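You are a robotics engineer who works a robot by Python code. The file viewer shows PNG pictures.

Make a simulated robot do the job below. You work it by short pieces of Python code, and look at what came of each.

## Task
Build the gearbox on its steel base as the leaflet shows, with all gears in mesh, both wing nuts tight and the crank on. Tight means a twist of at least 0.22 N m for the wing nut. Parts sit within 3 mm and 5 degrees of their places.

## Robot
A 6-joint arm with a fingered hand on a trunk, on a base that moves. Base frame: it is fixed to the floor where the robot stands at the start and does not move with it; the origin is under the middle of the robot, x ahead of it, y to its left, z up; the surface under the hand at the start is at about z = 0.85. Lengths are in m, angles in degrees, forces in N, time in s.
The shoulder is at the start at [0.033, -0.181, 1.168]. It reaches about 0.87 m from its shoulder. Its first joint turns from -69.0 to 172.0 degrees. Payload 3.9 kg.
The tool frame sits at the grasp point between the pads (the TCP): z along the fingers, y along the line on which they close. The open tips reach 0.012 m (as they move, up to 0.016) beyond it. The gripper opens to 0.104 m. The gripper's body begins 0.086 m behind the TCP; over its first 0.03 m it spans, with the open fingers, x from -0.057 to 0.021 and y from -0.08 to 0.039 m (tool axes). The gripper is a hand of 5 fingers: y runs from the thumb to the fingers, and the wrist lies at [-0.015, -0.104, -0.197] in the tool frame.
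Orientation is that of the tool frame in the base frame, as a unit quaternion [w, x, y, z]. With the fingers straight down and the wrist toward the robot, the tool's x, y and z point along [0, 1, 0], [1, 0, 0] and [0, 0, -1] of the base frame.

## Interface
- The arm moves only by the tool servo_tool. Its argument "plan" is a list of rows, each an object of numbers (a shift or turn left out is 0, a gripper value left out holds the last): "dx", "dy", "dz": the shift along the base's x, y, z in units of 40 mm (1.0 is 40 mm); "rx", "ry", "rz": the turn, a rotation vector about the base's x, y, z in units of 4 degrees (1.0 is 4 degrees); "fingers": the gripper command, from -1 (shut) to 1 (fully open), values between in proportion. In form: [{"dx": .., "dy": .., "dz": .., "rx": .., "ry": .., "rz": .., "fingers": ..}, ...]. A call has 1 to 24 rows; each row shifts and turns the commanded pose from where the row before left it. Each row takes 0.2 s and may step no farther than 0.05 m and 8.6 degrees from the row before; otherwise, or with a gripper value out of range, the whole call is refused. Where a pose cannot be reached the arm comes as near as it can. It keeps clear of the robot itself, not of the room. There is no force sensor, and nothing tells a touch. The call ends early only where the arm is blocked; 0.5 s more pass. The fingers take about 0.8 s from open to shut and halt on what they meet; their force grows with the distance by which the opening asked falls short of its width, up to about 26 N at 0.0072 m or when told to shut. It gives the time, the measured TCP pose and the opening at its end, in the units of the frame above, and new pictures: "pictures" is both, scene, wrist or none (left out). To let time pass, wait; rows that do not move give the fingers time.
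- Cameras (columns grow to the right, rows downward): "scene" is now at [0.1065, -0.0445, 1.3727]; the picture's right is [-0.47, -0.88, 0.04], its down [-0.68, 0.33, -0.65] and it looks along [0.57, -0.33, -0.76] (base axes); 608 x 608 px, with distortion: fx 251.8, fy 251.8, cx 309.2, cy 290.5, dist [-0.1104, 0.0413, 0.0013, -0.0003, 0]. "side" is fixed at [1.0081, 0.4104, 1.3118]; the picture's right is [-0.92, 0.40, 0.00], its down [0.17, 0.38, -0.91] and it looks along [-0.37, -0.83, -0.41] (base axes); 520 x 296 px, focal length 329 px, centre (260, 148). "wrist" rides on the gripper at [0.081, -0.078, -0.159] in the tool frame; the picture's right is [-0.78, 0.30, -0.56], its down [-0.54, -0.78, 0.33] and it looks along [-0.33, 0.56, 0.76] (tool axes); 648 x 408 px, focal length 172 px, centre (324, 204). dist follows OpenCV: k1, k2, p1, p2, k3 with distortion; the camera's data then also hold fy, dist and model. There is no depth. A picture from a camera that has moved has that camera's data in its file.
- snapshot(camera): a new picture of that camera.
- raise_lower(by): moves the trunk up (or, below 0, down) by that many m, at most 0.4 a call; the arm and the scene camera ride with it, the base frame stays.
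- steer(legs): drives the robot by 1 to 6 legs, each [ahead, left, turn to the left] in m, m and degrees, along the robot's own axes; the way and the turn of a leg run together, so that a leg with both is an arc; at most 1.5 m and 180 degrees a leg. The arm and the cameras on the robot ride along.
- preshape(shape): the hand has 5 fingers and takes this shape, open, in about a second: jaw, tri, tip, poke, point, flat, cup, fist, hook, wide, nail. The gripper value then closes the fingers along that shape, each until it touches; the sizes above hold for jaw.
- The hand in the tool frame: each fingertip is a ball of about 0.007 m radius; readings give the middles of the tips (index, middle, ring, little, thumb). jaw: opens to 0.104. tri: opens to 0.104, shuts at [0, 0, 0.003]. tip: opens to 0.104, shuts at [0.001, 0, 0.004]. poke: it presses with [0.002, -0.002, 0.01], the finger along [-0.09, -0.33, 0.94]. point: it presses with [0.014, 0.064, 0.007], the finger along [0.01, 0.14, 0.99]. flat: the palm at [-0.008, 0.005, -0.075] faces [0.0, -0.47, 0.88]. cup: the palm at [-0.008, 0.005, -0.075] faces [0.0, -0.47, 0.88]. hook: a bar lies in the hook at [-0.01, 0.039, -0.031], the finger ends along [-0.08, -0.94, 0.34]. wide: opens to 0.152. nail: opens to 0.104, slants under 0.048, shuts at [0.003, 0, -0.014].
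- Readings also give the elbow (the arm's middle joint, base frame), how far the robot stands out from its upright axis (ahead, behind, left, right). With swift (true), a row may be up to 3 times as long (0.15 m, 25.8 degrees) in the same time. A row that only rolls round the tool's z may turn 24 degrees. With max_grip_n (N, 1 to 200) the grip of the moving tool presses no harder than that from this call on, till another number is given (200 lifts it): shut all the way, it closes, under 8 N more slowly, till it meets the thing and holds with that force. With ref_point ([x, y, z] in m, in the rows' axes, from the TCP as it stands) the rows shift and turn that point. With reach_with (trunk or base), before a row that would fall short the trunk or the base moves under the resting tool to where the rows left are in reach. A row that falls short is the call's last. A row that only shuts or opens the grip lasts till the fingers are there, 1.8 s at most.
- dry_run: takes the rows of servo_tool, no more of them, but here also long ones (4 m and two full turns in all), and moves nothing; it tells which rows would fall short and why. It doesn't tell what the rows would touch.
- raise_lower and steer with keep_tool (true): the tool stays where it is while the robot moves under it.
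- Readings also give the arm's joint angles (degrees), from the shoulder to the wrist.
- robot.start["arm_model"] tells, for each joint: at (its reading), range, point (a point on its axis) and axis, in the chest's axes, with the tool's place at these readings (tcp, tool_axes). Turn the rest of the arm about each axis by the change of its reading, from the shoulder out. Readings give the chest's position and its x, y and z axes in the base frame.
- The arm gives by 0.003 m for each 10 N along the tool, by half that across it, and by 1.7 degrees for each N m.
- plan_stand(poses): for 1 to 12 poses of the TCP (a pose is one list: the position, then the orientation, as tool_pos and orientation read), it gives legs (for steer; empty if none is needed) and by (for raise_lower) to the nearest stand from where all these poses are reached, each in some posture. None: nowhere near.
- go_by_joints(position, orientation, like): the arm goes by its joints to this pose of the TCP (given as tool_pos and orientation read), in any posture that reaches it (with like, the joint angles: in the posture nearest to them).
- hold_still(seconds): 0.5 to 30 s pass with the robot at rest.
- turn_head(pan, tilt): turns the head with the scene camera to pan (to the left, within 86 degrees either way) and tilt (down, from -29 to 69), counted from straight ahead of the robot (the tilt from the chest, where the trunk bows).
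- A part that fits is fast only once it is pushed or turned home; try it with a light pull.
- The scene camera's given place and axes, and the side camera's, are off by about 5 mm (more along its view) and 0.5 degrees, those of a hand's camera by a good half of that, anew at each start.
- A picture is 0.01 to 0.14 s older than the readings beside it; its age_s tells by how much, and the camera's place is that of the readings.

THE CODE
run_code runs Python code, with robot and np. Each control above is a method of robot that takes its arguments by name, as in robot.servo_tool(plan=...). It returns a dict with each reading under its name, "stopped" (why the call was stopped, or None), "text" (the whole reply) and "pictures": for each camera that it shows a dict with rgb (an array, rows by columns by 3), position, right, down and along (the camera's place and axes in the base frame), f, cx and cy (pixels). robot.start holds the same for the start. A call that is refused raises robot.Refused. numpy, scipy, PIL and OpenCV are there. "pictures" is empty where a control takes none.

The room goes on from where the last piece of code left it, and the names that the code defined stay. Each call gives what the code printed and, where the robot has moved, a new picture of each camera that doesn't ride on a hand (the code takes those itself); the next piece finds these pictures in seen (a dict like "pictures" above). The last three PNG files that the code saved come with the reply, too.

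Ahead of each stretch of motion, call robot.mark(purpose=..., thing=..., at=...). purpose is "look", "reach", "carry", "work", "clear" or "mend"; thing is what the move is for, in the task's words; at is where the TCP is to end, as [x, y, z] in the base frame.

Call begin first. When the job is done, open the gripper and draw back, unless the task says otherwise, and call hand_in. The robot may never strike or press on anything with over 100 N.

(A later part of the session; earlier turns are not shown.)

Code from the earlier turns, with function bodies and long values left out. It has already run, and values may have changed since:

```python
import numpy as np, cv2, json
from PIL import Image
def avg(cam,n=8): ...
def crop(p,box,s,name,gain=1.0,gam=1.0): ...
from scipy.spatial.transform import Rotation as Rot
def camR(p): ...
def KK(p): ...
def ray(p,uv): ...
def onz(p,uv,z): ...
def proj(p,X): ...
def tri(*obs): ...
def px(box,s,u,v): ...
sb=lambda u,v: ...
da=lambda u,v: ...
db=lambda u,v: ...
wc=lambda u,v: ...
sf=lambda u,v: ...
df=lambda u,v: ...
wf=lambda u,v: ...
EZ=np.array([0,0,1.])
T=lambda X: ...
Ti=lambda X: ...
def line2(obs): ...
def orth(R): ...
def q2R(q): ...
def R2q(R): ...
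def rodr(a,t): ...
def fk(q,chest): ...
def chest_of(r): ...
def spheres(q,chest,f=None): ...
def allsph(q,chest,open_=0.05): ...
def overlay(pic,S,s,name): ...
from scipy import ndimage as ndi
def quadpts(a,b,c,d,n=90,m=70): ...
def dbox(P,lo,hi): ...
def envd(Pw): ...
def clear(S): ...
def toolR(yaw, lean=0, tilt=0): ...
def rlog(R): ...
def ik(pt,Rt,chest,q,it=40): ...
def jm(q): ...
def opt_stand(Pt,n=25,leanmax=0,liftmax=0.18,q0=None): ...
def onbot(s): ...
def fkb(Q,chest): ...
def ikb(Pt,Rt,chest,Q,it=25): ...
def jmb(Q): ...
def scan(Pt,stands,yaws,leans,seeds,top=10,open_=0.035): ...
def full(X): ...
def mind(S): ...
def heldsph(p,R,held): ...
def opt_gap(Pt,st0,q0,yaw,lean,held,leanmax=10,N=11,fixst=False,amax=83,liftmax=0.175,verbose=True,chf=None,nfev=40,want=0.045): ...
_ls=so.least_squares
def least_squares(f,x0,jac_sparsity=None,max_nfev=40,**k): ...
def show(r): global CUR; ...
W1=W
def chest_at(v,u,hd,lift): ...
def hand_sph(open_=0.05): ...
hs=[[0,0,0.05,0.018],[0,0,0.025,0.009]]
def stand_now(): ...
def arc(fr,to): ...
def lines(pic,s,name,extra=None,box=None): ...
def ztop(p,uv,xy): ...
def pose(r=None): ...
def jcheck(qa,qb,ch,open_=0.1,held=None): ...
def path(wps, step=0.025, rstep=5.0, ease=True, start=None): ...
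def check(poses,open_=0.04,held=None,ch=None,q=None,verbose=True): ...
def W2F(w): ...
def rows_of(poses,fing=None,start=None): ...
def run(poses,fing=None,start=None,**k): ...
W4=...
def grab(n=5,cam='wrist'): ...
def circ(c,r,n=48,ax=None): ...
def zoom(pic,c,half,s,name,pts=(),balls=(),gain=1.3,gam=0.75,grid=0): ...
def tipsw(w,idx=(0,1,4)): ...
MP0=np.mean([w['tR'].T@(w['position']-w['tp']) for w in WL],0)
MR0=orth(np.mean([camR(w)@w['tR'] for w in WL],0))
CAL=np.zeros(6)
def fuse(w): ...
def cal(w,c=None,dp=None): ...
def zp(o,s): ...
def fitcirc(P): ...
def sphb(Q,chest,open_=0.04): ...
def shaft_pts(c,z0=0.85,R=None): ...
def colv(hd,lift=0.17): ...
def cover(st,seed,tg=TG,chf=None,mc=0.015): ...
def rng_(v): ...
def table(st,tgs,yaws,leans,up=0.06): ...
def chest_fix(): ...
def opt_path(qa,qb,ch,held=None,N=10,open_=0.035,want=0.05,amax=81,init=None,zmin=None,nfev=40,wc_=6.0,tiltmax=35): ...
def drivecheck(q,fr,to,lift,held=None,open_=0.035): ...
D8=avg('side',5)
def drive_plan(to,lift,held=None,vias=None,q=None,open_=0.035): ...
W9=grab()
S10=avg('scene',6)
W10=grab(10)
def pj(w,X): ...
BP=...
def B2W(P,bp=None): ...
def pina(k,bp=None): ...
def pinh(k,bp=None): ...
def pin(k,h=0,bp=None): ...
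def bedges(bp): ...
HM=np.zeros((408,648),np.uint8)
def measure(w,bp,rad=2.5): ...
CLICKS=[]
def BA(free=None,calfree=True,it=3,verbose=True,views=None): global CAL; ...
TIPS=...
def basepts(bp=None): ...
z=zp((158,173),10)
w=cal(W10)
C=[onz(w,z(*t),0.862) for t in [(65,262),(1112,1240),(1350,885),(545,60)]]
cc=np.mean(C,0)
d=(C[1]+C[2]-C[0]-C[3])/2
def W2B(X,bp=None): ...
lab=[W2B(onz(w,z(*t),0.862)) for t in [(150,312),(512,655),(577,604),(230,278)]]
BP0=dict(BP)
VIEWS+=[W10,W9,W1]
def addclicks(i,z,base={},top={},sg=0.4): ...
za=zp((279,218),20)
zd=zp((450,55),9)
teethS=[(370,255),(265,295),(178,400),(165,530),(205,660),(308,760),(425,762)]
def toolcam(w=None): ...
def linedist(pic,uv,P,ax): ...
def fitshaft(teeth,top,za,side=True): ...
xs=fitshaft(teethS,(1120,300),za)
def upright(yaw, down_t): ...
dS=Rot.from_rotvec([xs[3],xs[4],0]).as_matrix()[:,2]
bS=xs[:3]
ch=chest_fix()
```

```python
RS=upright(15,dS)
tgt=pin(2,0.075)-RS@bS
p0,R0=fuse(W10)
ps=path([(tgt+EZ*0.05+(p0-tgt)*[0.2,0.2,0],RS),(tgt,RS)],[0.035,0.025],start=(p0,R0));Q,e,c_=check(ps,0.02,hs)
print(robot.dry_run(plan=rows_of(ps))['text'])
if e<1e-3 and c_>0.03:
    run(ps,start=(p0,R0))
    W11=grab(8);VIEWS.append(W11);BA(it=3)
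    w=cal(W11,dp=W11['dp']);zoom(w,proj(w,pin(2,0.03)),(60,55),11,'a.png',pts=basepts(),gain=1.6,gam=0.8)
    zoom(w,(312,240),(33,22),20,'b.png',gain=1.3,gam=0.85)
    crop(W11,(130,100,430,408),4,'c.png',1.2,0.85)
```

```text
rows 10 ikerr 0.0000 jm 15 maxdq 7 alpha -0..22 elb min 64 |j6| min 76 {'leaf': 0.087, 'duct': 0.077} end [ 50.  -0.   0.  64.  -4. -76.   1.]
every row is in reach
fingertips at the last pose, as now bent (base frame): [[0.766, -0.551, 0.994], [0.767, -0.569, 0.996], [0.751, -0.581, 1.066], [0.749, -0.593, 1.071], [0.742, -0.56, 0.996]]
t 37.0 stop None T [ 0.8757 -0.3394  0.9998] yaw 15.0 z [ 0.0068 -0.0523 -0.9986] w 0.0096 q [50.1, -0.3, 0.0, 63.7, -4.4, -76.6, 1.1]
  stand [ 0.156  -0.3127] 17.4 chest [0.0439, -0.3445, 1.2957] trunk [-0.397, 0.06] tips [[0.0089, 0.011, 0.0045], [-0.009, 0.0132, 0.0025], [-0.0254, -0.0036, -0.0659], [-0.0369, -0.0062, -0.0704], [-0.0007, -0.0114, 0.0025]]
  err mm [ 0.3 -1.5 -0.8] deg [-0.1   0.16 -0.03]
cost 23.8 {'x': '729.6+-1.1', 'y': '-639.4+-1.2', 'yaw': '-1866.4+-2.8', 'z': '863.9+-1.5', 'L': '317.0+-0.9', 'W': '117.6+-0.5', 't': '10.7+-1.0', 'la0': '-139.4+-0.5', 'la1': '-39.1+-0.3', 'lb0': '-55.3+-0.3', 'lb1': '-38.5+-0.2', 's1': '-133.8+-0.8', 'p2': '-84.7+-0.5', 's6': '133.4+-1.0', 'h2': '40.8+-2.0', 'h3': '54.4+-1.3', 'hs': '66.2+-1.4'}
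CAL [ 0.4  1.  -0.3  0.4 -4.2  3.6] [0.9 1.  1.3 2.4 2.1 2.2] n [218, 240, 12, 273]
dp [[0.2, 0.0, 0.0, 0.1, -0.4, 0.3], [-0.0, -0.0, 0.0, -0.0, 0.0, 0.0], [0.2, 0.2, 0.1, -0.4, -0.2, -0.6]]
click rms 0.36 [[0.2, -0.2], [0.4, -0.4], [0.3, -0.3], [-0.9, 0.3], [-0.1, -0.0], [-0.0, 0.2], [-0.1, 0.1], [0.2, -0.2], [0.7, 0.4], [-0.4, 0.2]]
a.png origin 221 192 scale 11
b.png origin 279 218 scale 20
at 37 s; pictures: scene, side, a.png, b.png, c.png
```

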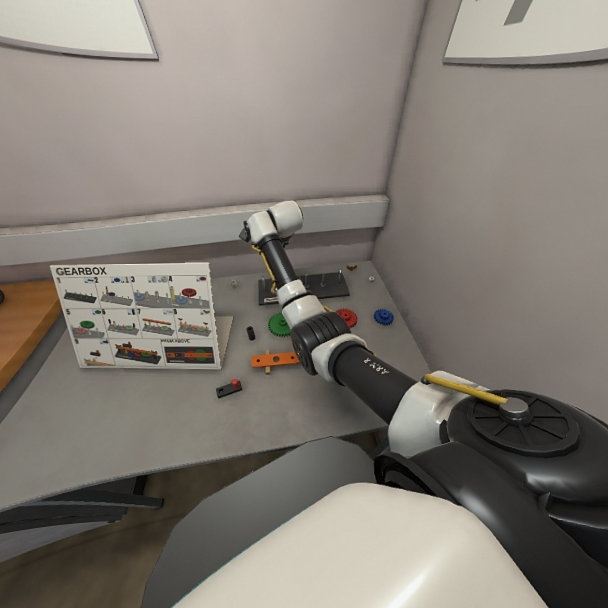

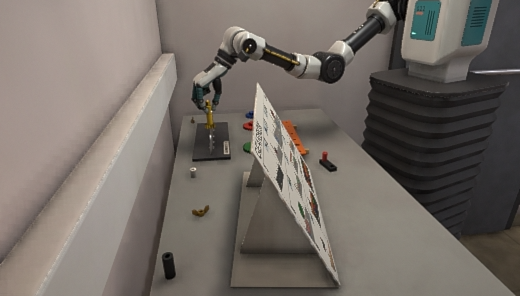

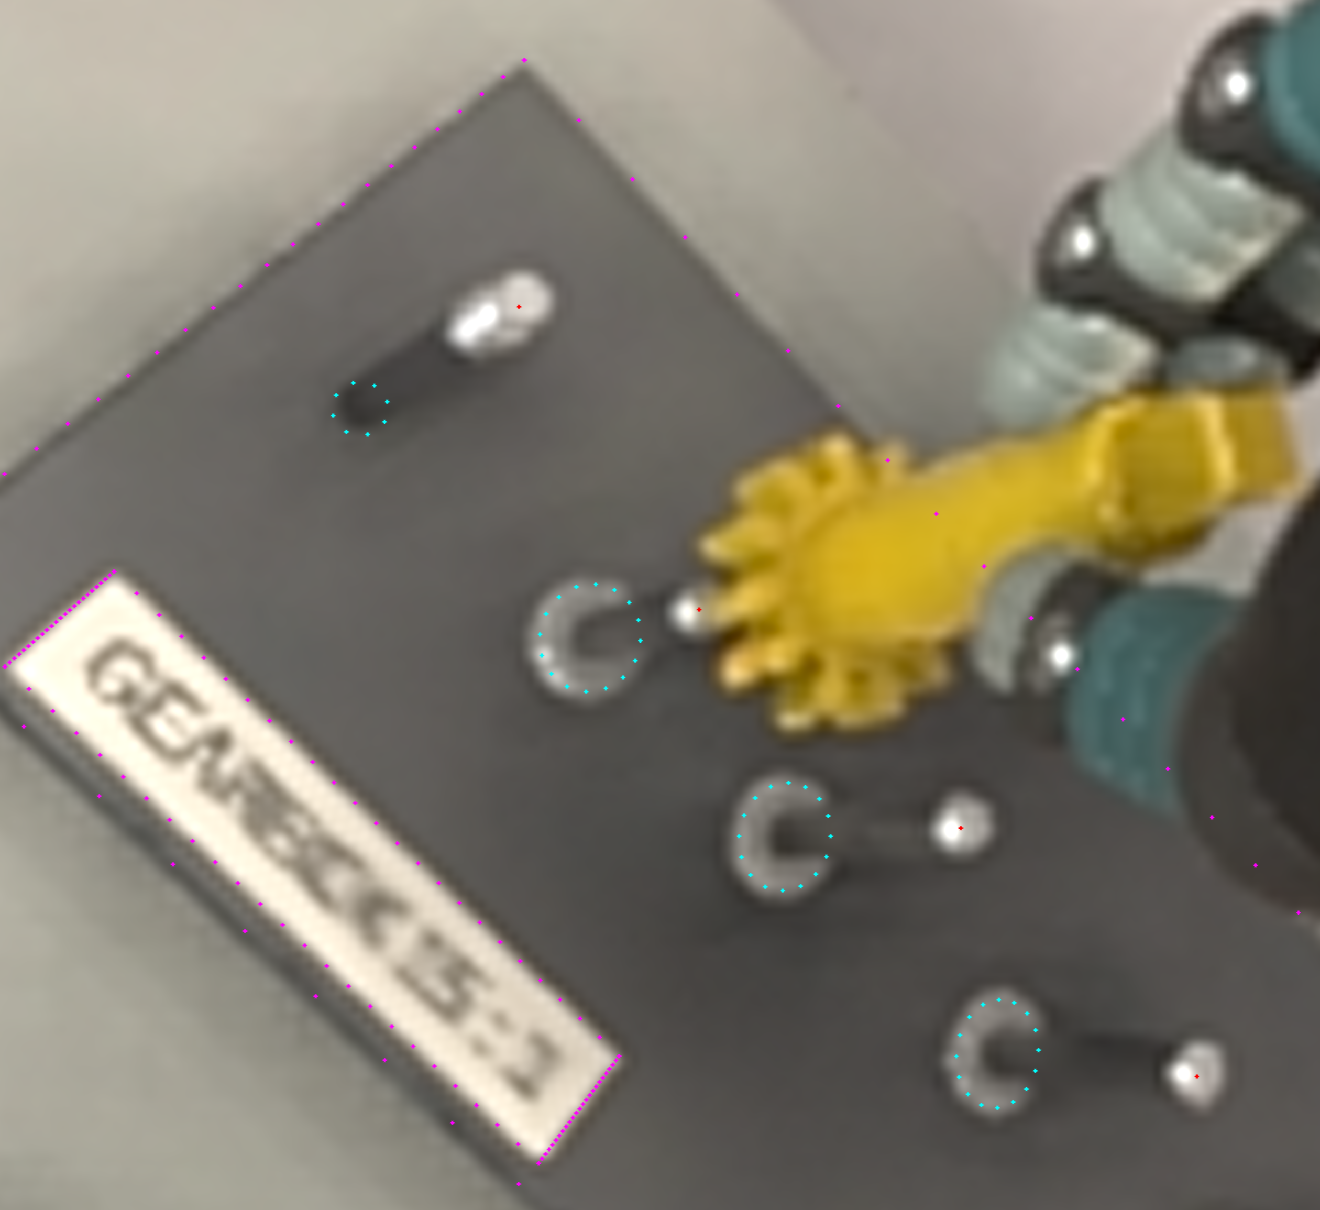

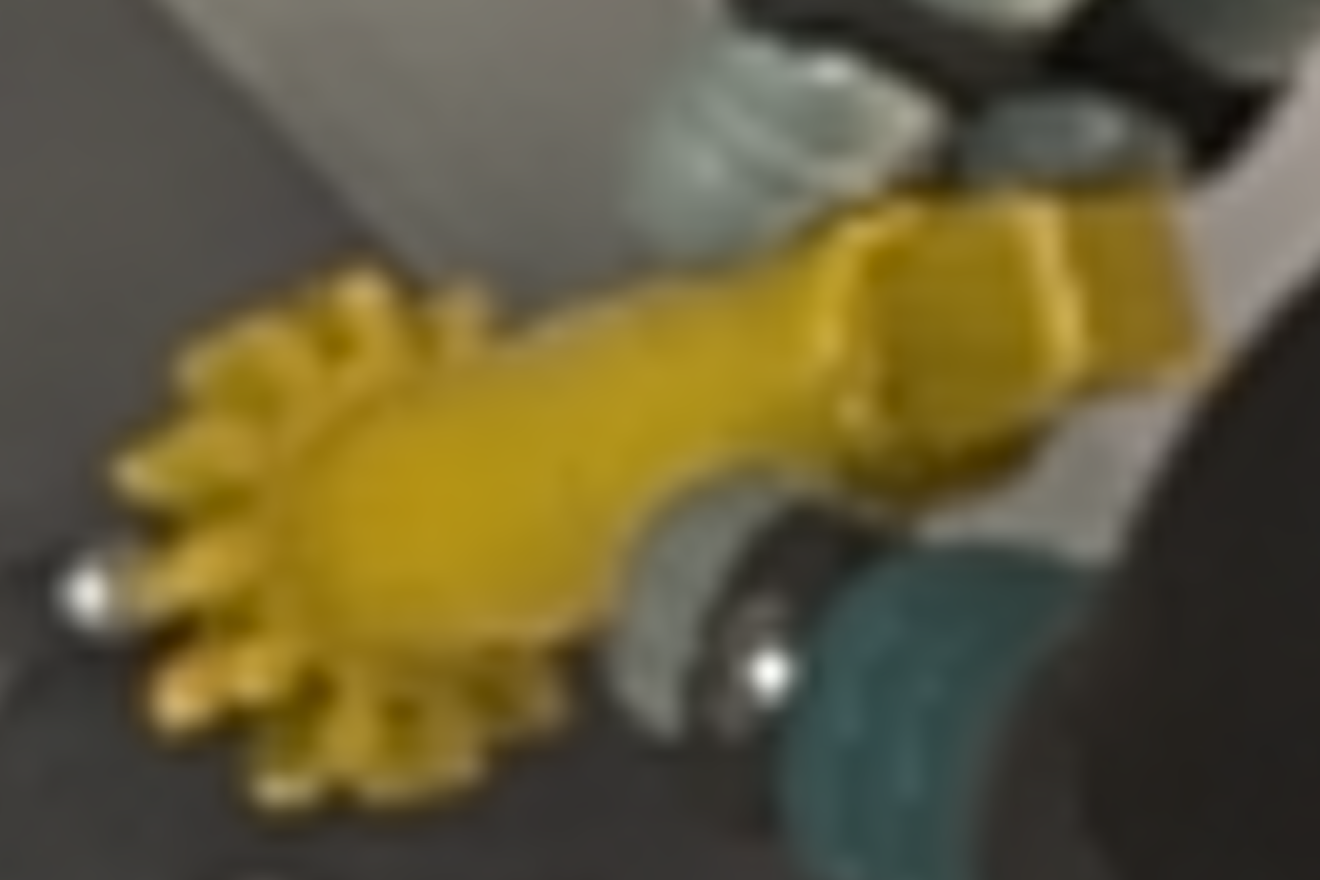

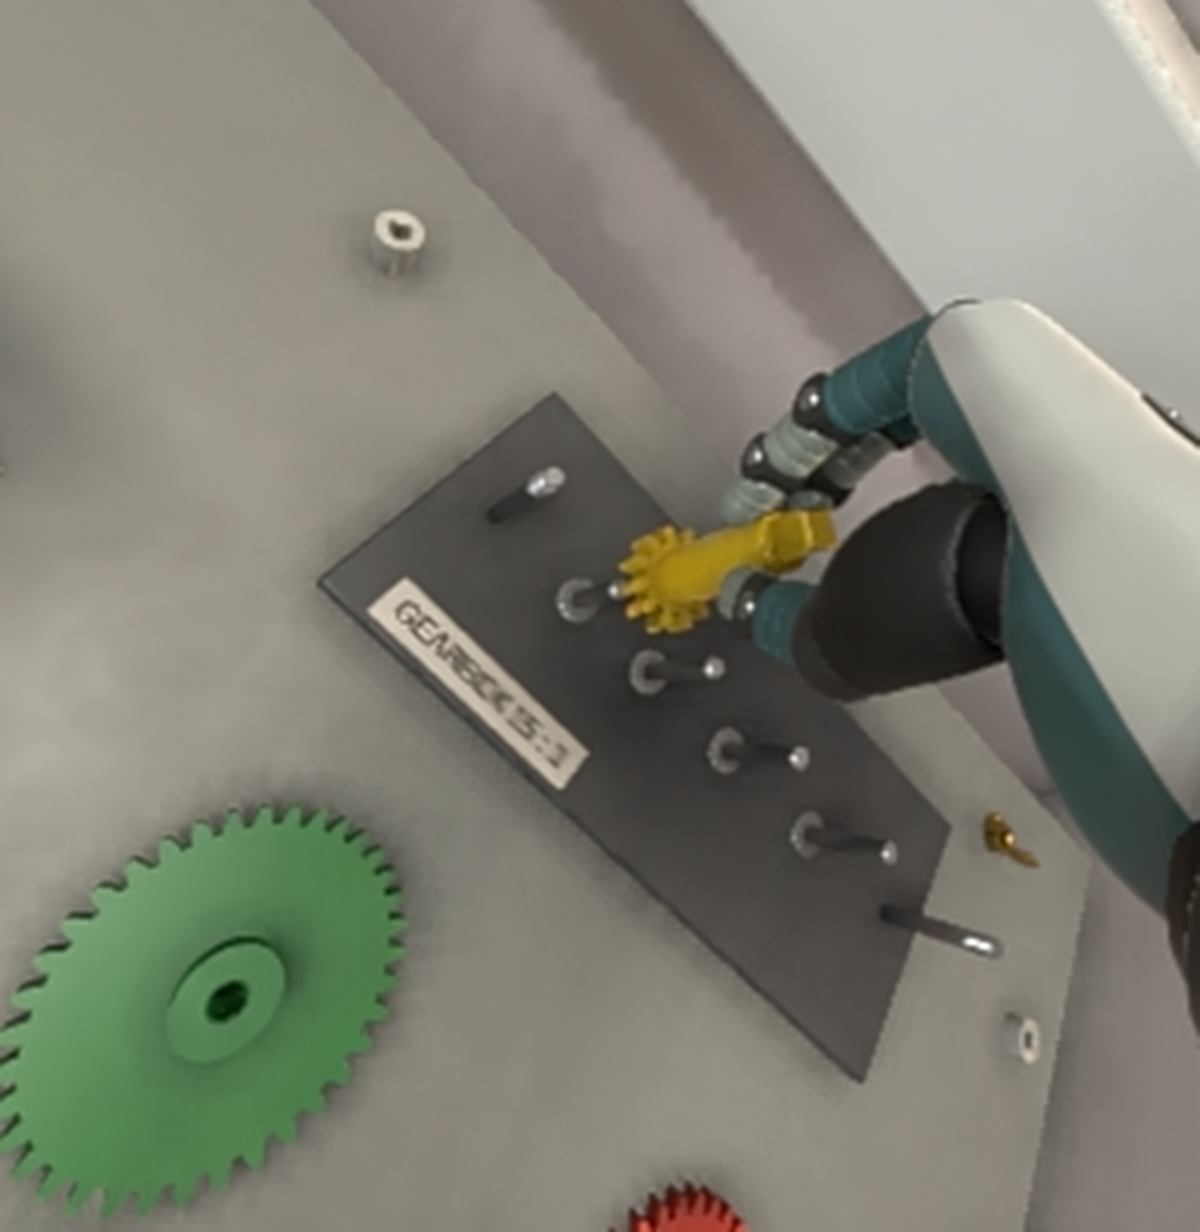

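```python
def gearpoly(n,ph=0,m=0.0025,add=1.0):
    rp=m*n/2;P=[]
    prof=[(rp-1.25*m,0.29 if n>15 else 0.25),(rp-0.4*m,0.27 if n>15 else 0.25),(rp,0.225),(rp+0.5*m,0.165),(rp+add*m,0.085)]
    for k in range(n):
        a=ph+2*np.pi*k/n
        for r,h in prof:b=a-h*np.pi*m/r;P.append((r*np.cos(b),r*np.sin(b)))
        for r,h in prof[::-1]:b=a+h*np.pi*m/r;P.append((r*np.cos(b),r*np.sin(b)))
    return np.array(P)
def circpoly(r,n=24): return circ([0,0,0],r,n)[:,:2]
def sqpoly(h,ph): return np.array([[np.cos(ph+k*np.pi/2+np.pi/4),np.sin(ph+k*np.pi/2+np.pi/4)] for k in range(4)])*h*np.sqrt(2)
def rmask(w,layers,b,R,box,ss=8,blur=0.8):
    x0,y0,x1,y1=box;im=np.zeros(((y1-y0)*ss,(x1-x0)*ss),np.uint8)
    f=lambda X:np.round((((pj(w,X)-[x0,y0]+0.5)*ss)-0.5)*16).astype(np.int32)
    for lay in layers:
        poly,z0,z1=lay[:3];val=lay[3] if len(lay)>3 else 255
        A=f(np.c_[poly,np.full(len(poly),z0)]@R.T+b);B=f(np.c_[poly,np.full(len(poly),z1)]@R.T+b)
        cv2.fillPoly(im,[A],val,8,4);cv2.fillPoly(im,[B],val,8,4)
        if z0!=z1:
            for q in np.stack([A,np.roll(A,-1,0),np.roll(B,-1,0),B],1):cv2.fillConvexPoly(im,q,val,8,4)
    m=cv2.resize(im.astype(np.float32)/255,(x1-x0,y1-y0),interpolation=cv2.INTER_AREA)
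    return cv2.GaussianBlur(m,(0,0),blur)
def colr(w,kind):
    I=w['f32'];R,G,B=I[...,0],I[...,1],I[...,2]
    v={'y':((R+G)/2-B)/((R+G)/2+12),'b':(B-R)/(B+12),'r':(R-G)/(R+12),'g':(G-R)/(G+12),'o':(R-B)/(R+12),'k':-I.mean(2)/100,'w':I.mean(2)/100}[kind]
    return v.astype(np.float32)
def ballmask(w,balls,box):
    x0,y0,x1,y1=box;m=np.zeros((y1-y0,x1-x0),np.uint8)
    for x,r in balls:
        u=pj(w,x)[0];d=(x-w['position'])@w['along'];cv2.circle(m,(int(u[0]-x0+.5),int(u[1]-y0+.5)),int(r/d*w['f']+1.5),1,-1)
    return m
def handmask(w,box,idx=(0,4)):
    t=w['tips'];B=[]
    for i in idx:
        p=t[i];B.append((p,0.008))
        if i==4:B+=[(p+[0,-0.008,-0.012],0.009),(p+[0,-0.012,-0.022],0.010),(p*[1,.7,1]+[0,-0.018,-0.035],0.011),(p*[1,.4,1]+[0,-0.024,-0.055],0.015),(np.array([0,-0.03,-0.07]),0.017)]
        else:B+=[(p+[0,0.009,-0.008],0.008),(p+[0,0.016,-0.02],0.009),(p+[0,0.02,-0.035],0.009)]
    return ballmask(w,[(w['tR']@np.array(p)+w['tp'],r) for p,r in B],box)
def fitsil(w,kind,model,x0,steps,box,ign=None,prior=None,name=None,s=14,it=14,blur=0.8):
    # model(x)->(layers,b,R)
    X0,Y0,X1,Y1=box;obs=colr(w,kind)[Y0:Y1,X0:X1];ok=np.ones(obs.shape,bool) if ign is None else ign==0
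    x=np.array(x0,float);steps=np.array(steps,float)
    ren=lambda x:rmask(w,*model(x),box,blur=blur)
    m=ren(x);near=cv2.dilate((m>0.3).astype(np.uint8),np.ones((7,7),np.uint8))>0
    lo=np.median(obs[ok&near&(m<0.03)]);hi=np.median(obs[ok&(m>0.9)]);o=np.clip((obs-lo)/(hi-lo),-0.05,1.05);ok=ok&near
    def res(x):
        e=(ren(x)-o)[ok];e=np.sign(e)*np.sqrt(np.log1p((e/0.25)**2))*0.25/0.2
        return e if prior is None else np.r_[e,prior(x)]
    lam=1e-3;r=res(x)
    for k in range(it):
        J=np.array([(res(x+np.eye(len(x))[i]*steps[i])-res(x-np.eye(len(x))[i]*steps[i]))/2 for i in range(len(x))]).T
        H=J.T@J
        for t in range(5):
            d=-np.linalg.solve(H+lam*np.diag(np.diag(H))+1e-9*np.eye(len(x)),J.T@r);r2=res(x+d*steps)
            if r2@r2<r@r:break
            lam*=10
        if r2@r2>=r@r:break
        gain=r@r-r2@r2;x=x+d*steps;r=r2;lam/=5
        if gain<0.03:break
    if name:
        z=cv2.resize(np.clip(w['f32'][Y0:Y1,X0:X1]*1.4/255,0,1)**0.8*255,None,fx=s,fy=s,interpolation=cv2.INTER_CUBIC).clip(0,255).astype(np.uint8)
        big=dict(w);big.update(f=w['f']*s,cx=(w['cx']+.5-X0)*s-.5,cy=(w['cy']+.5-Y0)*s-.5)
        mm=rmask(big,*model(x),(0,0,z.shape[1],z.shape[0]),ss=1,blur=0.3)
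        cs,_=cv2.findContours((mm>0.5).astype(np.uint8),cv2.RETR_LIST,cv2.CHAIN_APPROX_NONE);cv2.drawContours(z,cs,-1,(255,0,255),1)
        if ign is not None:
            cs,_=cv2.findContours(cv2.resize(ign.astype(np.uint8),None,fx=s,fy=s,interpolation=cv2.INTER_NEAREST),cv2.RETR_LIST,cv2.CHAIN_APPROX_NONE);cv2.drawContours(z,cs,-1,(0,255,255),1)
        Image.fromarray(z).save(name)
    return x,r@r,np.sqrt(np.diag(np.linalg.pinv(H)))*steps
def shaftlayers(ph,rs=0.009,sq=0.0):
    return [(gearpoly(12,ph),0,0.010),(circpoly(rs),0.010,0.071),(sqpoly(0.0055,ph+sq),0.071,0.083),(sqpoly(0.0043,ph+sq),0.083,0.086)]
FLIP=np.diag([1.,-1,-1])
def shaftmodel(x): return shaftlayers(x[5],x[6],x[7]),x[:3],Rot.from_rotvec([x[3],x[4],0]).as_matrix()@FLIP
def shprior(x):
    d=Rot.from_rotvec([x[3],x[4],0]).as_matrix()[:,2];g=x[:3]+d*(0.0035-x[2])/d[2]
    return np.array([(g[0]-0.0)/0.0004,(g[1]-0.0012)/0.0005,(x[2]-0.0627)/0.0007,(x[6]-0.009)/0.0003])
addclicks(3,zp((221,192),11),{2:(587,638),3:(783,837),4:(996,1053),1:(360,408)},{2:(693,610),3:(962,826),4:(1196,1074),1:(525,298)},0.3)
addclicks(3,zp((130,100),4),{5:(806,834),6:(887,912)},{5:(889,851),6:(993,948)},0.5)
BA()
box=(275,212,348,266);out={}
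for nm,W_ in (('W10',W10),('W11',W11)):
    tc=toolcam(W_);ign=handmask(tc,box)
    c=[fitsil(tc,'y',shaftmodel,[*bS,xs[3],xs[4],ph,0.009,sq],[2e-4]*3+[.005,.005,.02,1e-4,.05],box,ign,shprior,it=6) for ph,sq in ((0,0.8),(0.17,0.6),(0.35,0.4))]
    x=min(c,key=lambda a:a[1])[0]
    x,cst,sd=fitsil(tc,'y',shaftmodel,x,[2e-4]*3+[.005,.005,.02,1e-4,.05],box,ign,shprior,name=nm+'.png');print(nm,x,cst,sd);out[nm]=x
```

```text
cost 31.9 {'x': '730.0+-1.1', 'y': '-639.6+-1.1', 'yaw': '-1866.0+-2.7', 'z': '863.9+-1.4', 'L': '317.2+-0.8', 'W': '117.8+-0.5', 't': '10.6+-0.9', 'la0': '-139.5+-0.4', 'la1': '-39.2+-0.3', 'lb0': '-55.4+-0.2', 'lb1': '-38.6+-0.2', 's1': '-134.0+-0.5', 'p2': '-84.9+-0.3', 's6': '133.7+-0.7', 'h2': '39.5+-1.2', 'h3': '54.5+-0.7', 'hs': '66.6+-0.9'}
CAL [ 0.6  0.6 -0.4 -0.8 -5.3  3.7] [0.9 1.  1.3 2.2 1.9 2.2] n [218, 240, 12, 273]
dp [[0.1, 0.0, -0.0, 0.1, -0.3, 0.3], [-0.0, -0.0, 0.0, -0.1, 0.0, -0.0], [0.3, 0.2, 0.1, -0.4, -0.7, -0.6]]
click rms 0.38 [[0.1, -0.1], [-0.0, -0.0], [0.1, -0.1], [-0.1, -0.0], [0.0, 0.0], [-0.5, 0.6], [0.5, -0.1], [-1.1, -0.0], [-0.1, 0.5], [0.8, 0.4]]
W10 [0.0017 0.0015 0.0644 0.0047 0.0367 0.0529 0.0083 0.5492] 296.56058817749005 [0.0002 0.0002 0.0004 0.0025 0.0029 0.0083 0.0001 0.0351]
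W11 [ 0.0016 -0.0005  0.0631  0.0283  0.0279  0.1187  0.0084  0.5828] 280.9451251272257 [0.0002 0.0002 0.0004 0.0029 0.0028 0.008  0.0001 0.0391]
at 37 s; pictures: W10.png, W11.png
```

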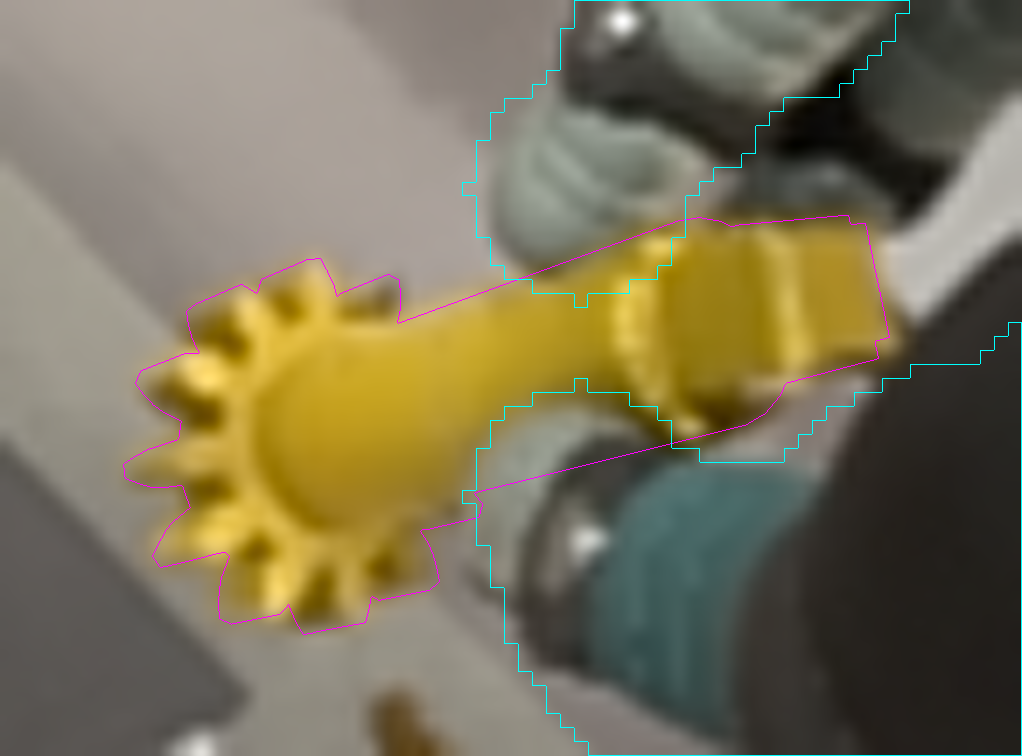

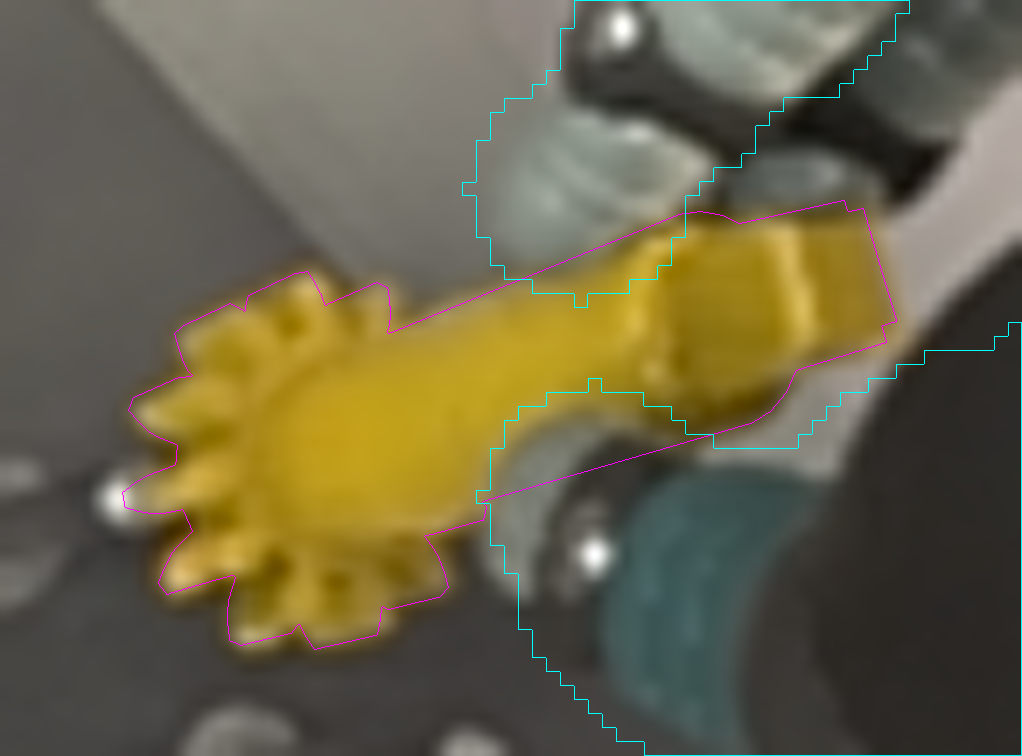

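```python
x=out['W11'];bS=x[:3].copy();dS=Rot.from_rotvec([x[3]*0.8,x[4],0]).as_matrix()[:,2];xS=x.copy()
def est(W):
    w=cal(W,dp=W.get('dp'));return w['tp'],w['tR']
def look(n=6,full=False,it=2):
    W=grab(n);VIEWS.append(W)
    if full:BA(it=it)
    else:BA(free=[],calfree=False,it=it,views=[len(VIEWS)-1],verbose=False)
    return W
def report(W,b,d,k):
    p,R=est(W);o=W2B(p+R@b)-[pina(k),0,0];ax=W2B(B2W([0,0,0])+R@d)
    print('part bottom rel. pin',k,(o*1000).round(1),'tilt',np.degrees(ax[:2]).round(1),'dp',(W['dp']*1000).round(1));return o
report(W11,bS,dS,2)
RS=upright(15,dS);st=est(W11)
ps=[(pin(2,h)-RS@bS,RS) for h in (0.068,0.057,0.048,0.043,0.039,0.035,0.031,0.028)]
run(ps,start=st)
W12=look();tc=toolcam(W12);ign=handmask(tc,box)
x,cst,sd=fitsil(tc,'y',shaftmodel,xS,[2e-4]*3+[.005,.005,.02,1e-4,.05],box,ign,shprior,name='b.png');print(x,cst)
report(W12,x[:3],Rot.from_rotvec([x[3],x[4],0]).as_matrix()[:,2],2)
w=cal(W12,dp=W12['dp']);zoom(w,proj(w,pin(2,0.03)),(60,55),11,'a.png',pts=basepts(),gain=1.6,gam=0.8)
```

```text
part bottom rel. pin 2 [ 1.8  0.3 72.9] tilt [ 1.9 -1.2] dp [ 0.3  0.2  0.1 -0.4 -0.7 -0.6]
t 39.0 stop None T [ 0.8745 -0.3405  0.9545] yaw 15.0 z [ 0.032  -0.0207 -0.9993] w 0.0096 q [45.7, 0.4, 0.0, 62.8, -2.7, -69.5, 1.8]
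  stand [ 0.156  -0.3127] 17.4 chest [0.0438, -0.3444, 1.2957] trunk [-0.397, 0.06] tips [[0.0089, 0.011, 0.0045], [-0.009, 0.0132, 0.0025], [-0.0254, -0.0036, -0.0659], [-0.0369, -0.0062, -0.0704], [0.0, -0.0122, 0.0026]]
  err mm [ 0.2 -1.  -0.5] deg [ 0.02 -0.16 -0.02]
[0.0025 0.0004 0.0627 0.0124 0.0413 0.1263 0.0086 0.5465] 288.7741913141358
part bottom rel. pin 2 [ 0.6  0.5 28.2] tilt [-0.8  0.5] dp [-0.3 -0.6  0.8 -0.6 -0.  -1.4]
a.png origin 234 188 scale 11
at 39 s; pictures: scene, side, b.png, a.png
```

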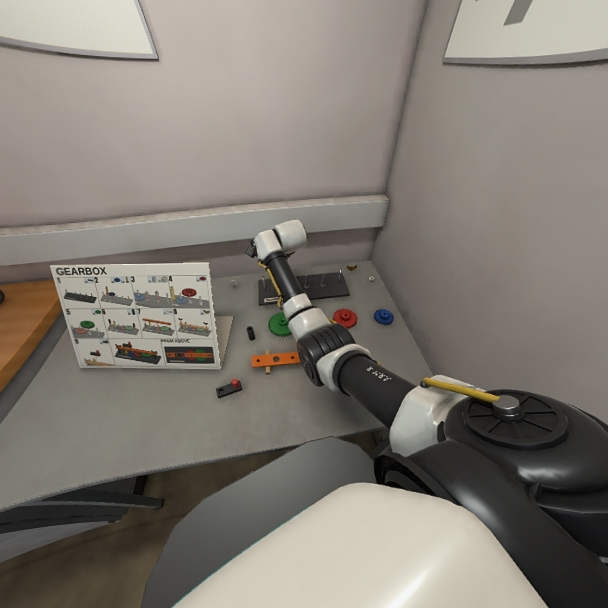

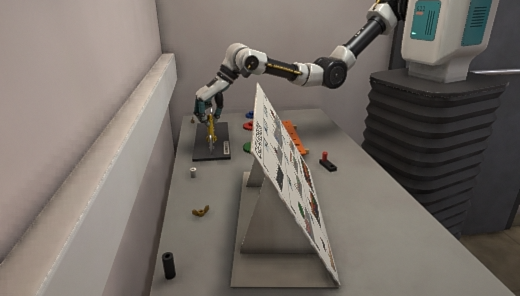

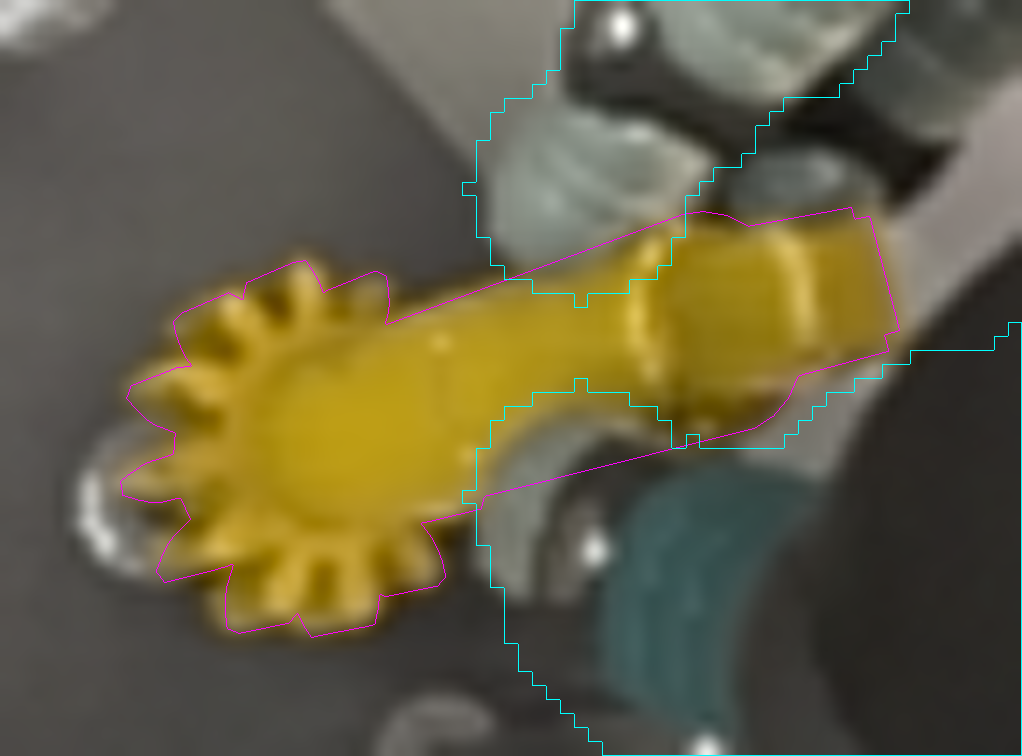

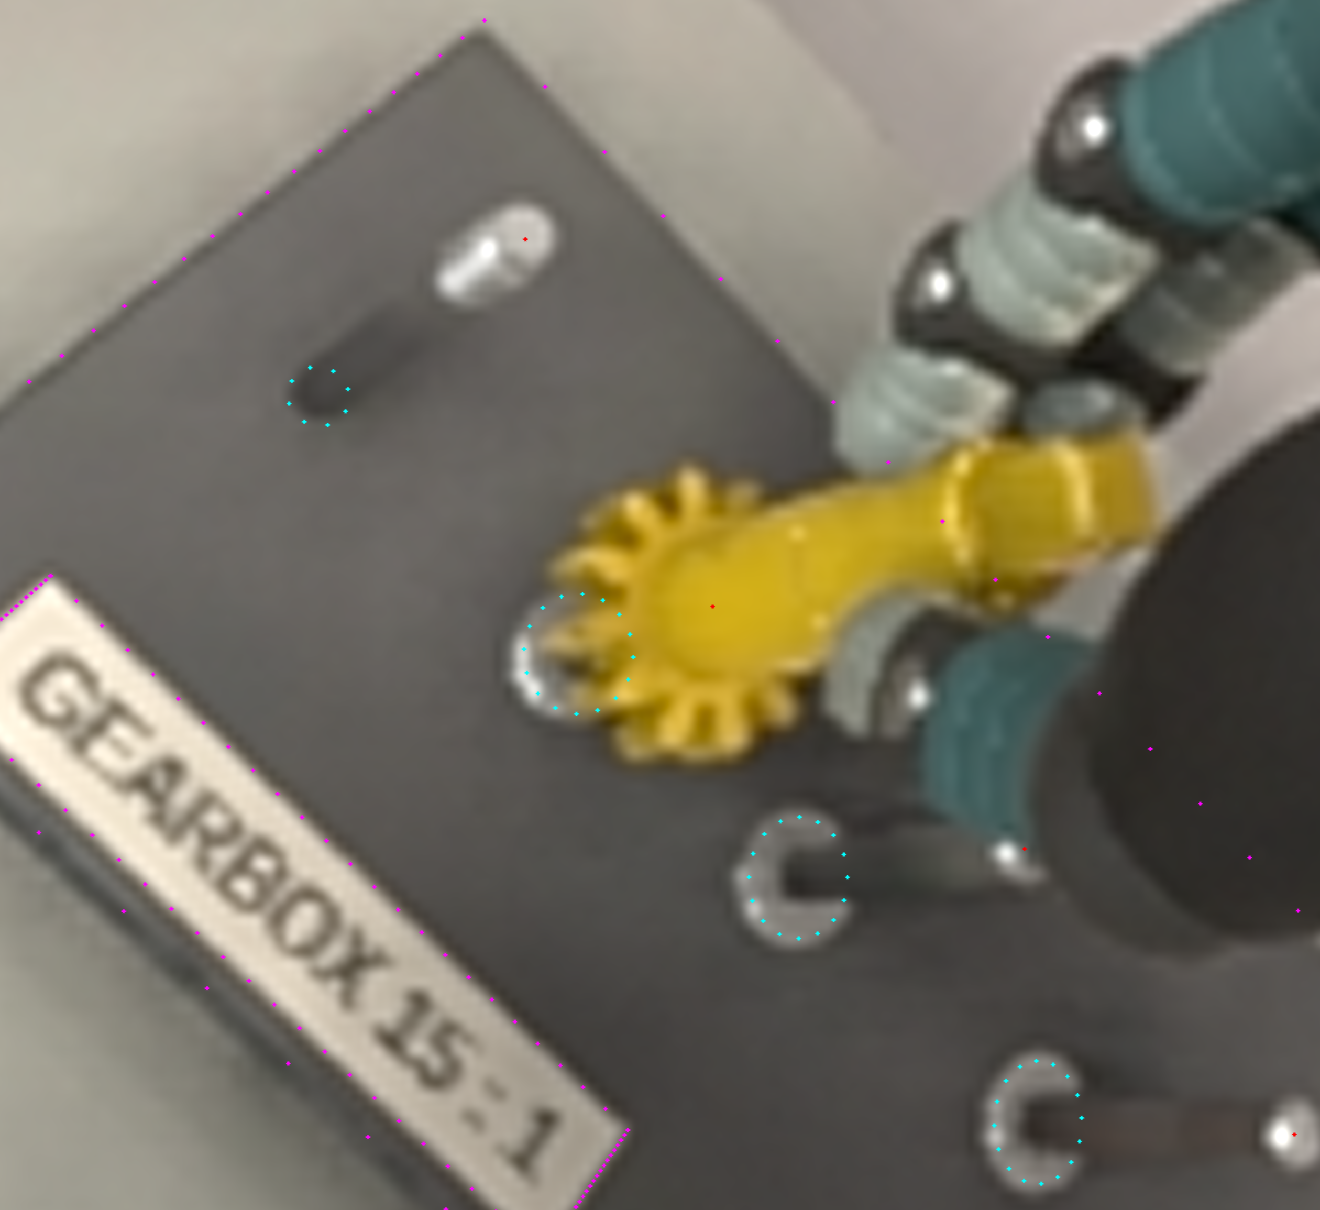

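```python
bS=x[:3].copy();xS=x.copy();dS=Rot.from_rotvec([x[3],x[4],0]).as_matrix()[:,2]
RS=upright(15,dS);st=est(W12)
ps=[(pin(2,h)-RS@bS,RS) for h in (0.023,0.016,0.009,0.005,0.0025)]
run(ps,start=st)
W13=look(full=True);tc=toolcam(W13);ign=handmask(tc,box)
x,cst,sd=fitsil(tc,'y',shaftmodel,xS,[2e-4]*3+[.005,.005,.02,1e-4,.05],box,ign,shprior,name='b.png');print(x,cst)
report(W13,x[:3],Rot.from_rotvec([x[3],x[4],0]).as_matrix()[:,2],2)
w=cal(W13,dp=W13['dp']);zoom(w,proj(w,pin(2,0.03)),(60,55),11,'a.png',pts=basepts(),gain=1.6,gam=0.8)
```

```text
t 40.4 stop None T [ 0.8748 -0.3403  0.9287] yaw 15.0 z [ 0.027  -0.0293 -0.9992] w 0.0097 q [45.1, 0.1, 0.0, 59.2, -3.4, -65.6, 2.0]
  stand [ 0.156  -0.3127] 17.4 chest [0.0437, -0.3444, 1.2957] trunk [-0.397, 0.06] tips [[0.0089, 0.011, 0.0045], [-0.0106, 0.0118, 0.0033], [-0.0254, -0.0036, -0.0659], [-0.0369, -0.0062, -0.0704], [0.0011, -0.0127, 0.0034]]
  err mm [ 0.7 -0.7 -0.4] deg [ 0.42 -0.25 -0.01]
cost 39.9 {'x': '730.2+-0.9', 'y': '-639.3+-1.0', 'yaw': '-1864.9+-2.5', 'z': '863.4+-1.3', 'L': '317.9+-0.7', 'W': '117.8+-0.4', 't': '10.8+-0.9', 'la0': '-139.6+-0.3', 'la1': '-39.1+-0.3', 'lb0': '-55.4+-0.2', 'lb1': '-38.7+-0.2', 's1': '-134.1+-0.5', 'p2': '-84.9+-0.3', 's6': '134.1+-0.7', 'h2': '39.6+-1.2', 'h3': '54.7+-0.7', 'hs': '66.8+-0.8'}
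CAL [ 0.7  0.3 -0.8 -1.5 -5.2  3.8] [0.8 0.9 1.2 2.  1.6 2. ] n [219, 240, 12, 273, 252, 229]
dp [[0.4, 0.4, -0.2, -0.2, -0.7, -0.1], [-0.2, -0.3, 0.4, -0.4, 0.0, -0.7], [0.1, 0.2, 0.1, 0.2, -0.3, -0.2]]
click rms 0.38 [[0.0, -0.1], [-0.0, -0.0], [0.2, -0.1], [-0.1, -0.0], [0.0, -0.0], [-0.5, 0.6], [0.5, -0.1], [-1.1, -0.0], [-0.1, 0.4], [0.9, 0.3]]
[ 0.002  -0.0003  0.0627  0.0245  0.0328  0.061   0.0088  0.5325] 264.0452936243305
part bottom rel. pin 2 [0.2 0.2 3.3] tilt [ 0.2 -0.3] dp [ 0.1  0.2  0.1  0.2 -0.3 -0.2]
a.png origin 244 186 scale 11
at 40 s; pictures: scene, side, b.png, a.png
```

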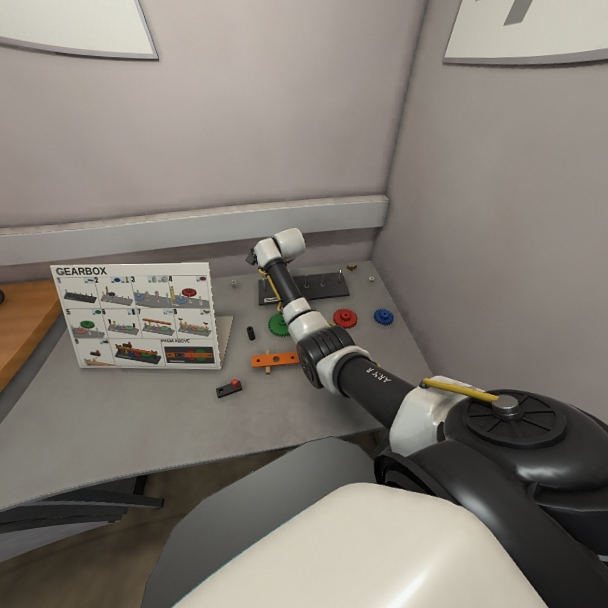

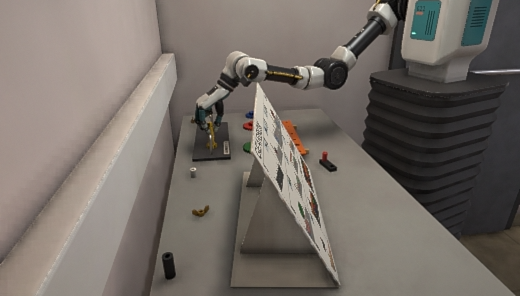

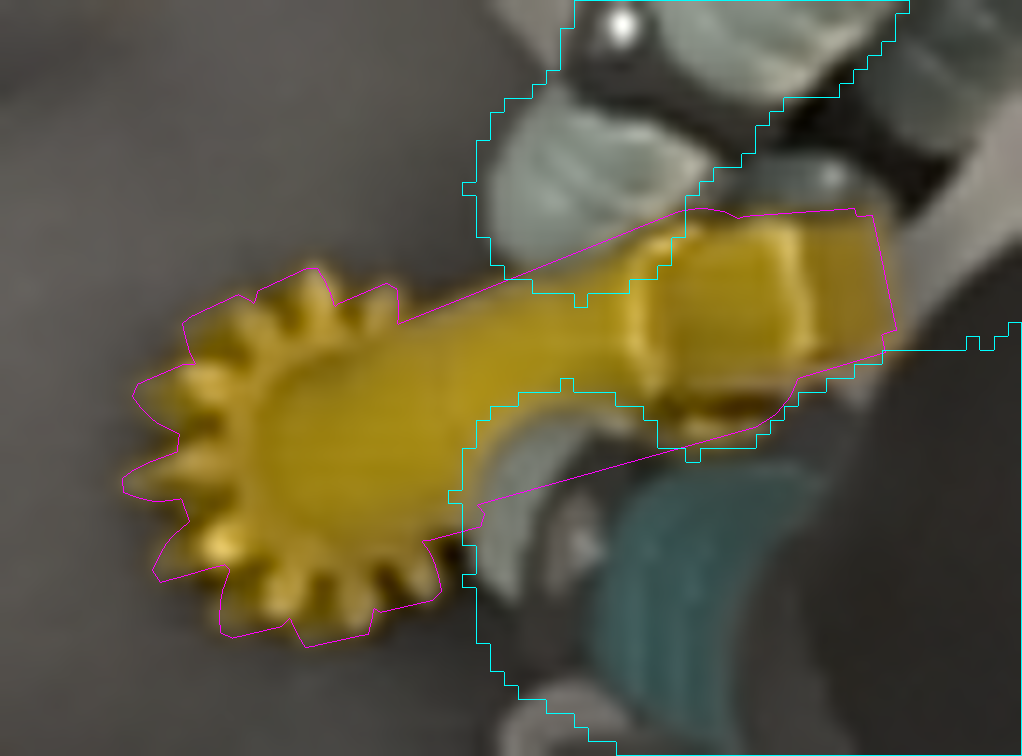

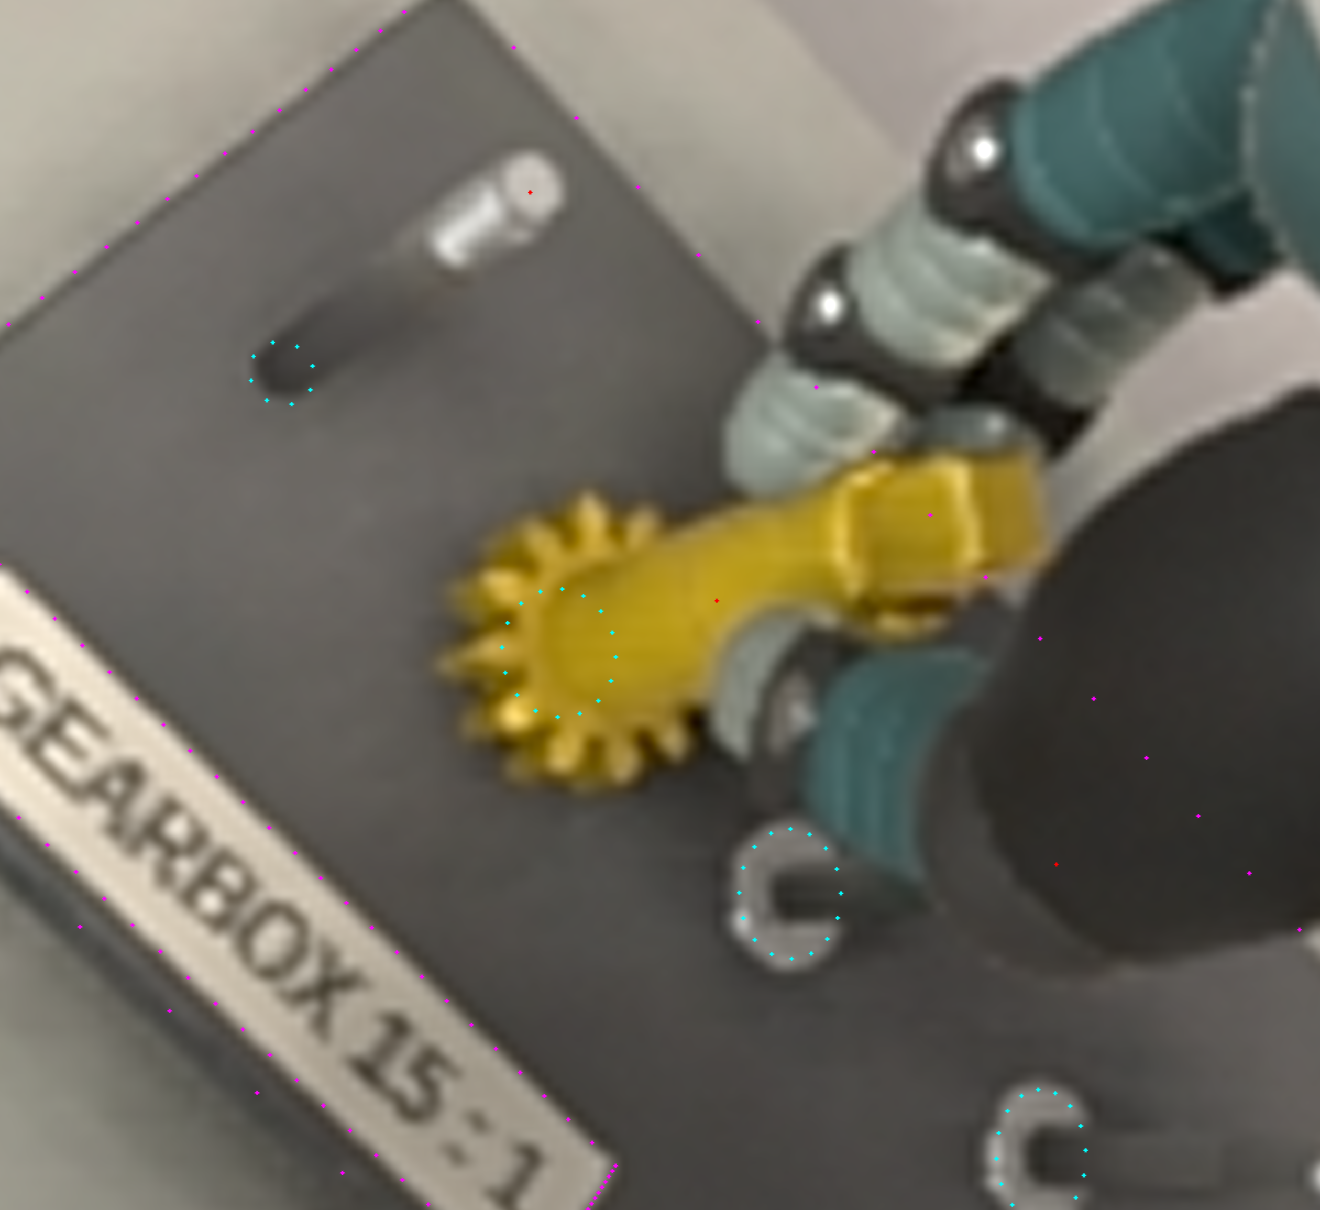

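```python
def bbox(w,c,r,h=0.025,pad=5):
    u=pj(w,np.vstack([circ(c,r,24),circ(np.array(c)+EZ*h,r,24)]))
    return (max(int(u[:,0].min())-pad,0),max(int(u[:,1].min())-pad,0),min(int(u[:,0].max())+pad,648),min(int(u[:,1].max())+pad,408))
def V(W): return cal(W,dp=W.get('dp'))
ZT=BP['z']-BP['t'];print('table z',ZT)
z=zp((100,60),4);w=V(W10)
GP=dict(b=onz(w,z(655,1282),ZT+0.008),r=onz(w,z(487,1092),ZT+0.008),g=onz(w,z(150,790),ZT+0.008));NT=dict(b=24,r=30,g=36)
def fitgear_world(W,k,c,name=None,th=0.010,freez=False,ph=None,ign=None):
    w=V(W);bx=bbox(w,c,NT[k]*0.00125+0.004)
    def model(x): return [(gearpoly(NT[k],x[3]),0,x[4])],np.array([x[0],x[1],x[2]]),np.eye(3)
    pr=lambda x:np.array([(x[2]-c[2])/(0.005 if freez else 0.0002),(x[4]-th)/0.002])
    st=[2e-4]*3+[0.005,3e-4]
    ig=HM[bx[1]:bx[3],bx[0]:bx[2]] if ign is None else ign(w,bx)
    cs=[fitsil(w,k,model,[*c,p,th],st,bx,ig,pr,it=5) for p in (np.arange(3)*2*np.pi/NT[k]/3 if ph is None else [ph])]
    x=min(cs,key=lambda a:a[1])[0]
    return fitsil(w,k,model,x,st,bx,ig,pr,name=name,s=10)
for k in 'brg':
    for W_,nm in ((W9,None),(W10,k+'.png')):
        x,cst,sd=fitgear_world(W_,k,np.r_[GP[k][:2],ZT],nm);print(k,x,T(x[:3]),round(cst),sd)
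    GP[k]=x[:3]
w=V(W10)
print('blue pinion top',ztop(w,z(678,1276),GP['b'][:2])[2]-ZT,'red',ztop(w,z(507,1081),GP['r'][:2])[2]-ZT,'green',ztop(w,z(171,770),GP['g'][:2])[2]-ZT)
```

```text
table z 0.8526380392758761
b [ 0.4957 -0.8252  0.8525  0.0322  0.0066] [ 0.6959 -0.6652  0.8525] 94 [0.0001 0.0002 0.0002 0.0034 0.0003]
b [ 0.4955 -0.8258  0.8525  0.0385  0.0067] [ 0.6959 -0.6658  0.8525] 112 [0.0001 0.0002 0.0002 0.0032 0.0002]
r [ 0.5461 -0.7068  0.8526  0.0659  0.0079] [ 0.7132 -0.5377  0.8526] 141 [0.0001 0.0001 0.0002 0.0023 0.0003]
r [ 0.546  -0.7071  0.8525  0.0671  0.0083] [ 0.7132 -0.538   0.8525] 180 [0.0001 0.0001 0.0002 0.002  0.0003]
g [ 0.612  -0.5162  0.8525  0.052   0.0062] [ 0.7266 -0.3364  0.8525] 418 [0.0001 0.0001 0.0002 0.0013 0.0003]
g [ 0.612  -0.5161  0.8525  0.0543  0.0062] [ 0.7265 -0.3363  0.8525] 470 [0.0001 0.0001 0.0002 0.0011 0.0002]
blue pinion top 0.019482672328456907 red 0.020460655766418423 green 0.019131817822944486
at 40 s; pictures: b.png, r.png, g.png
```

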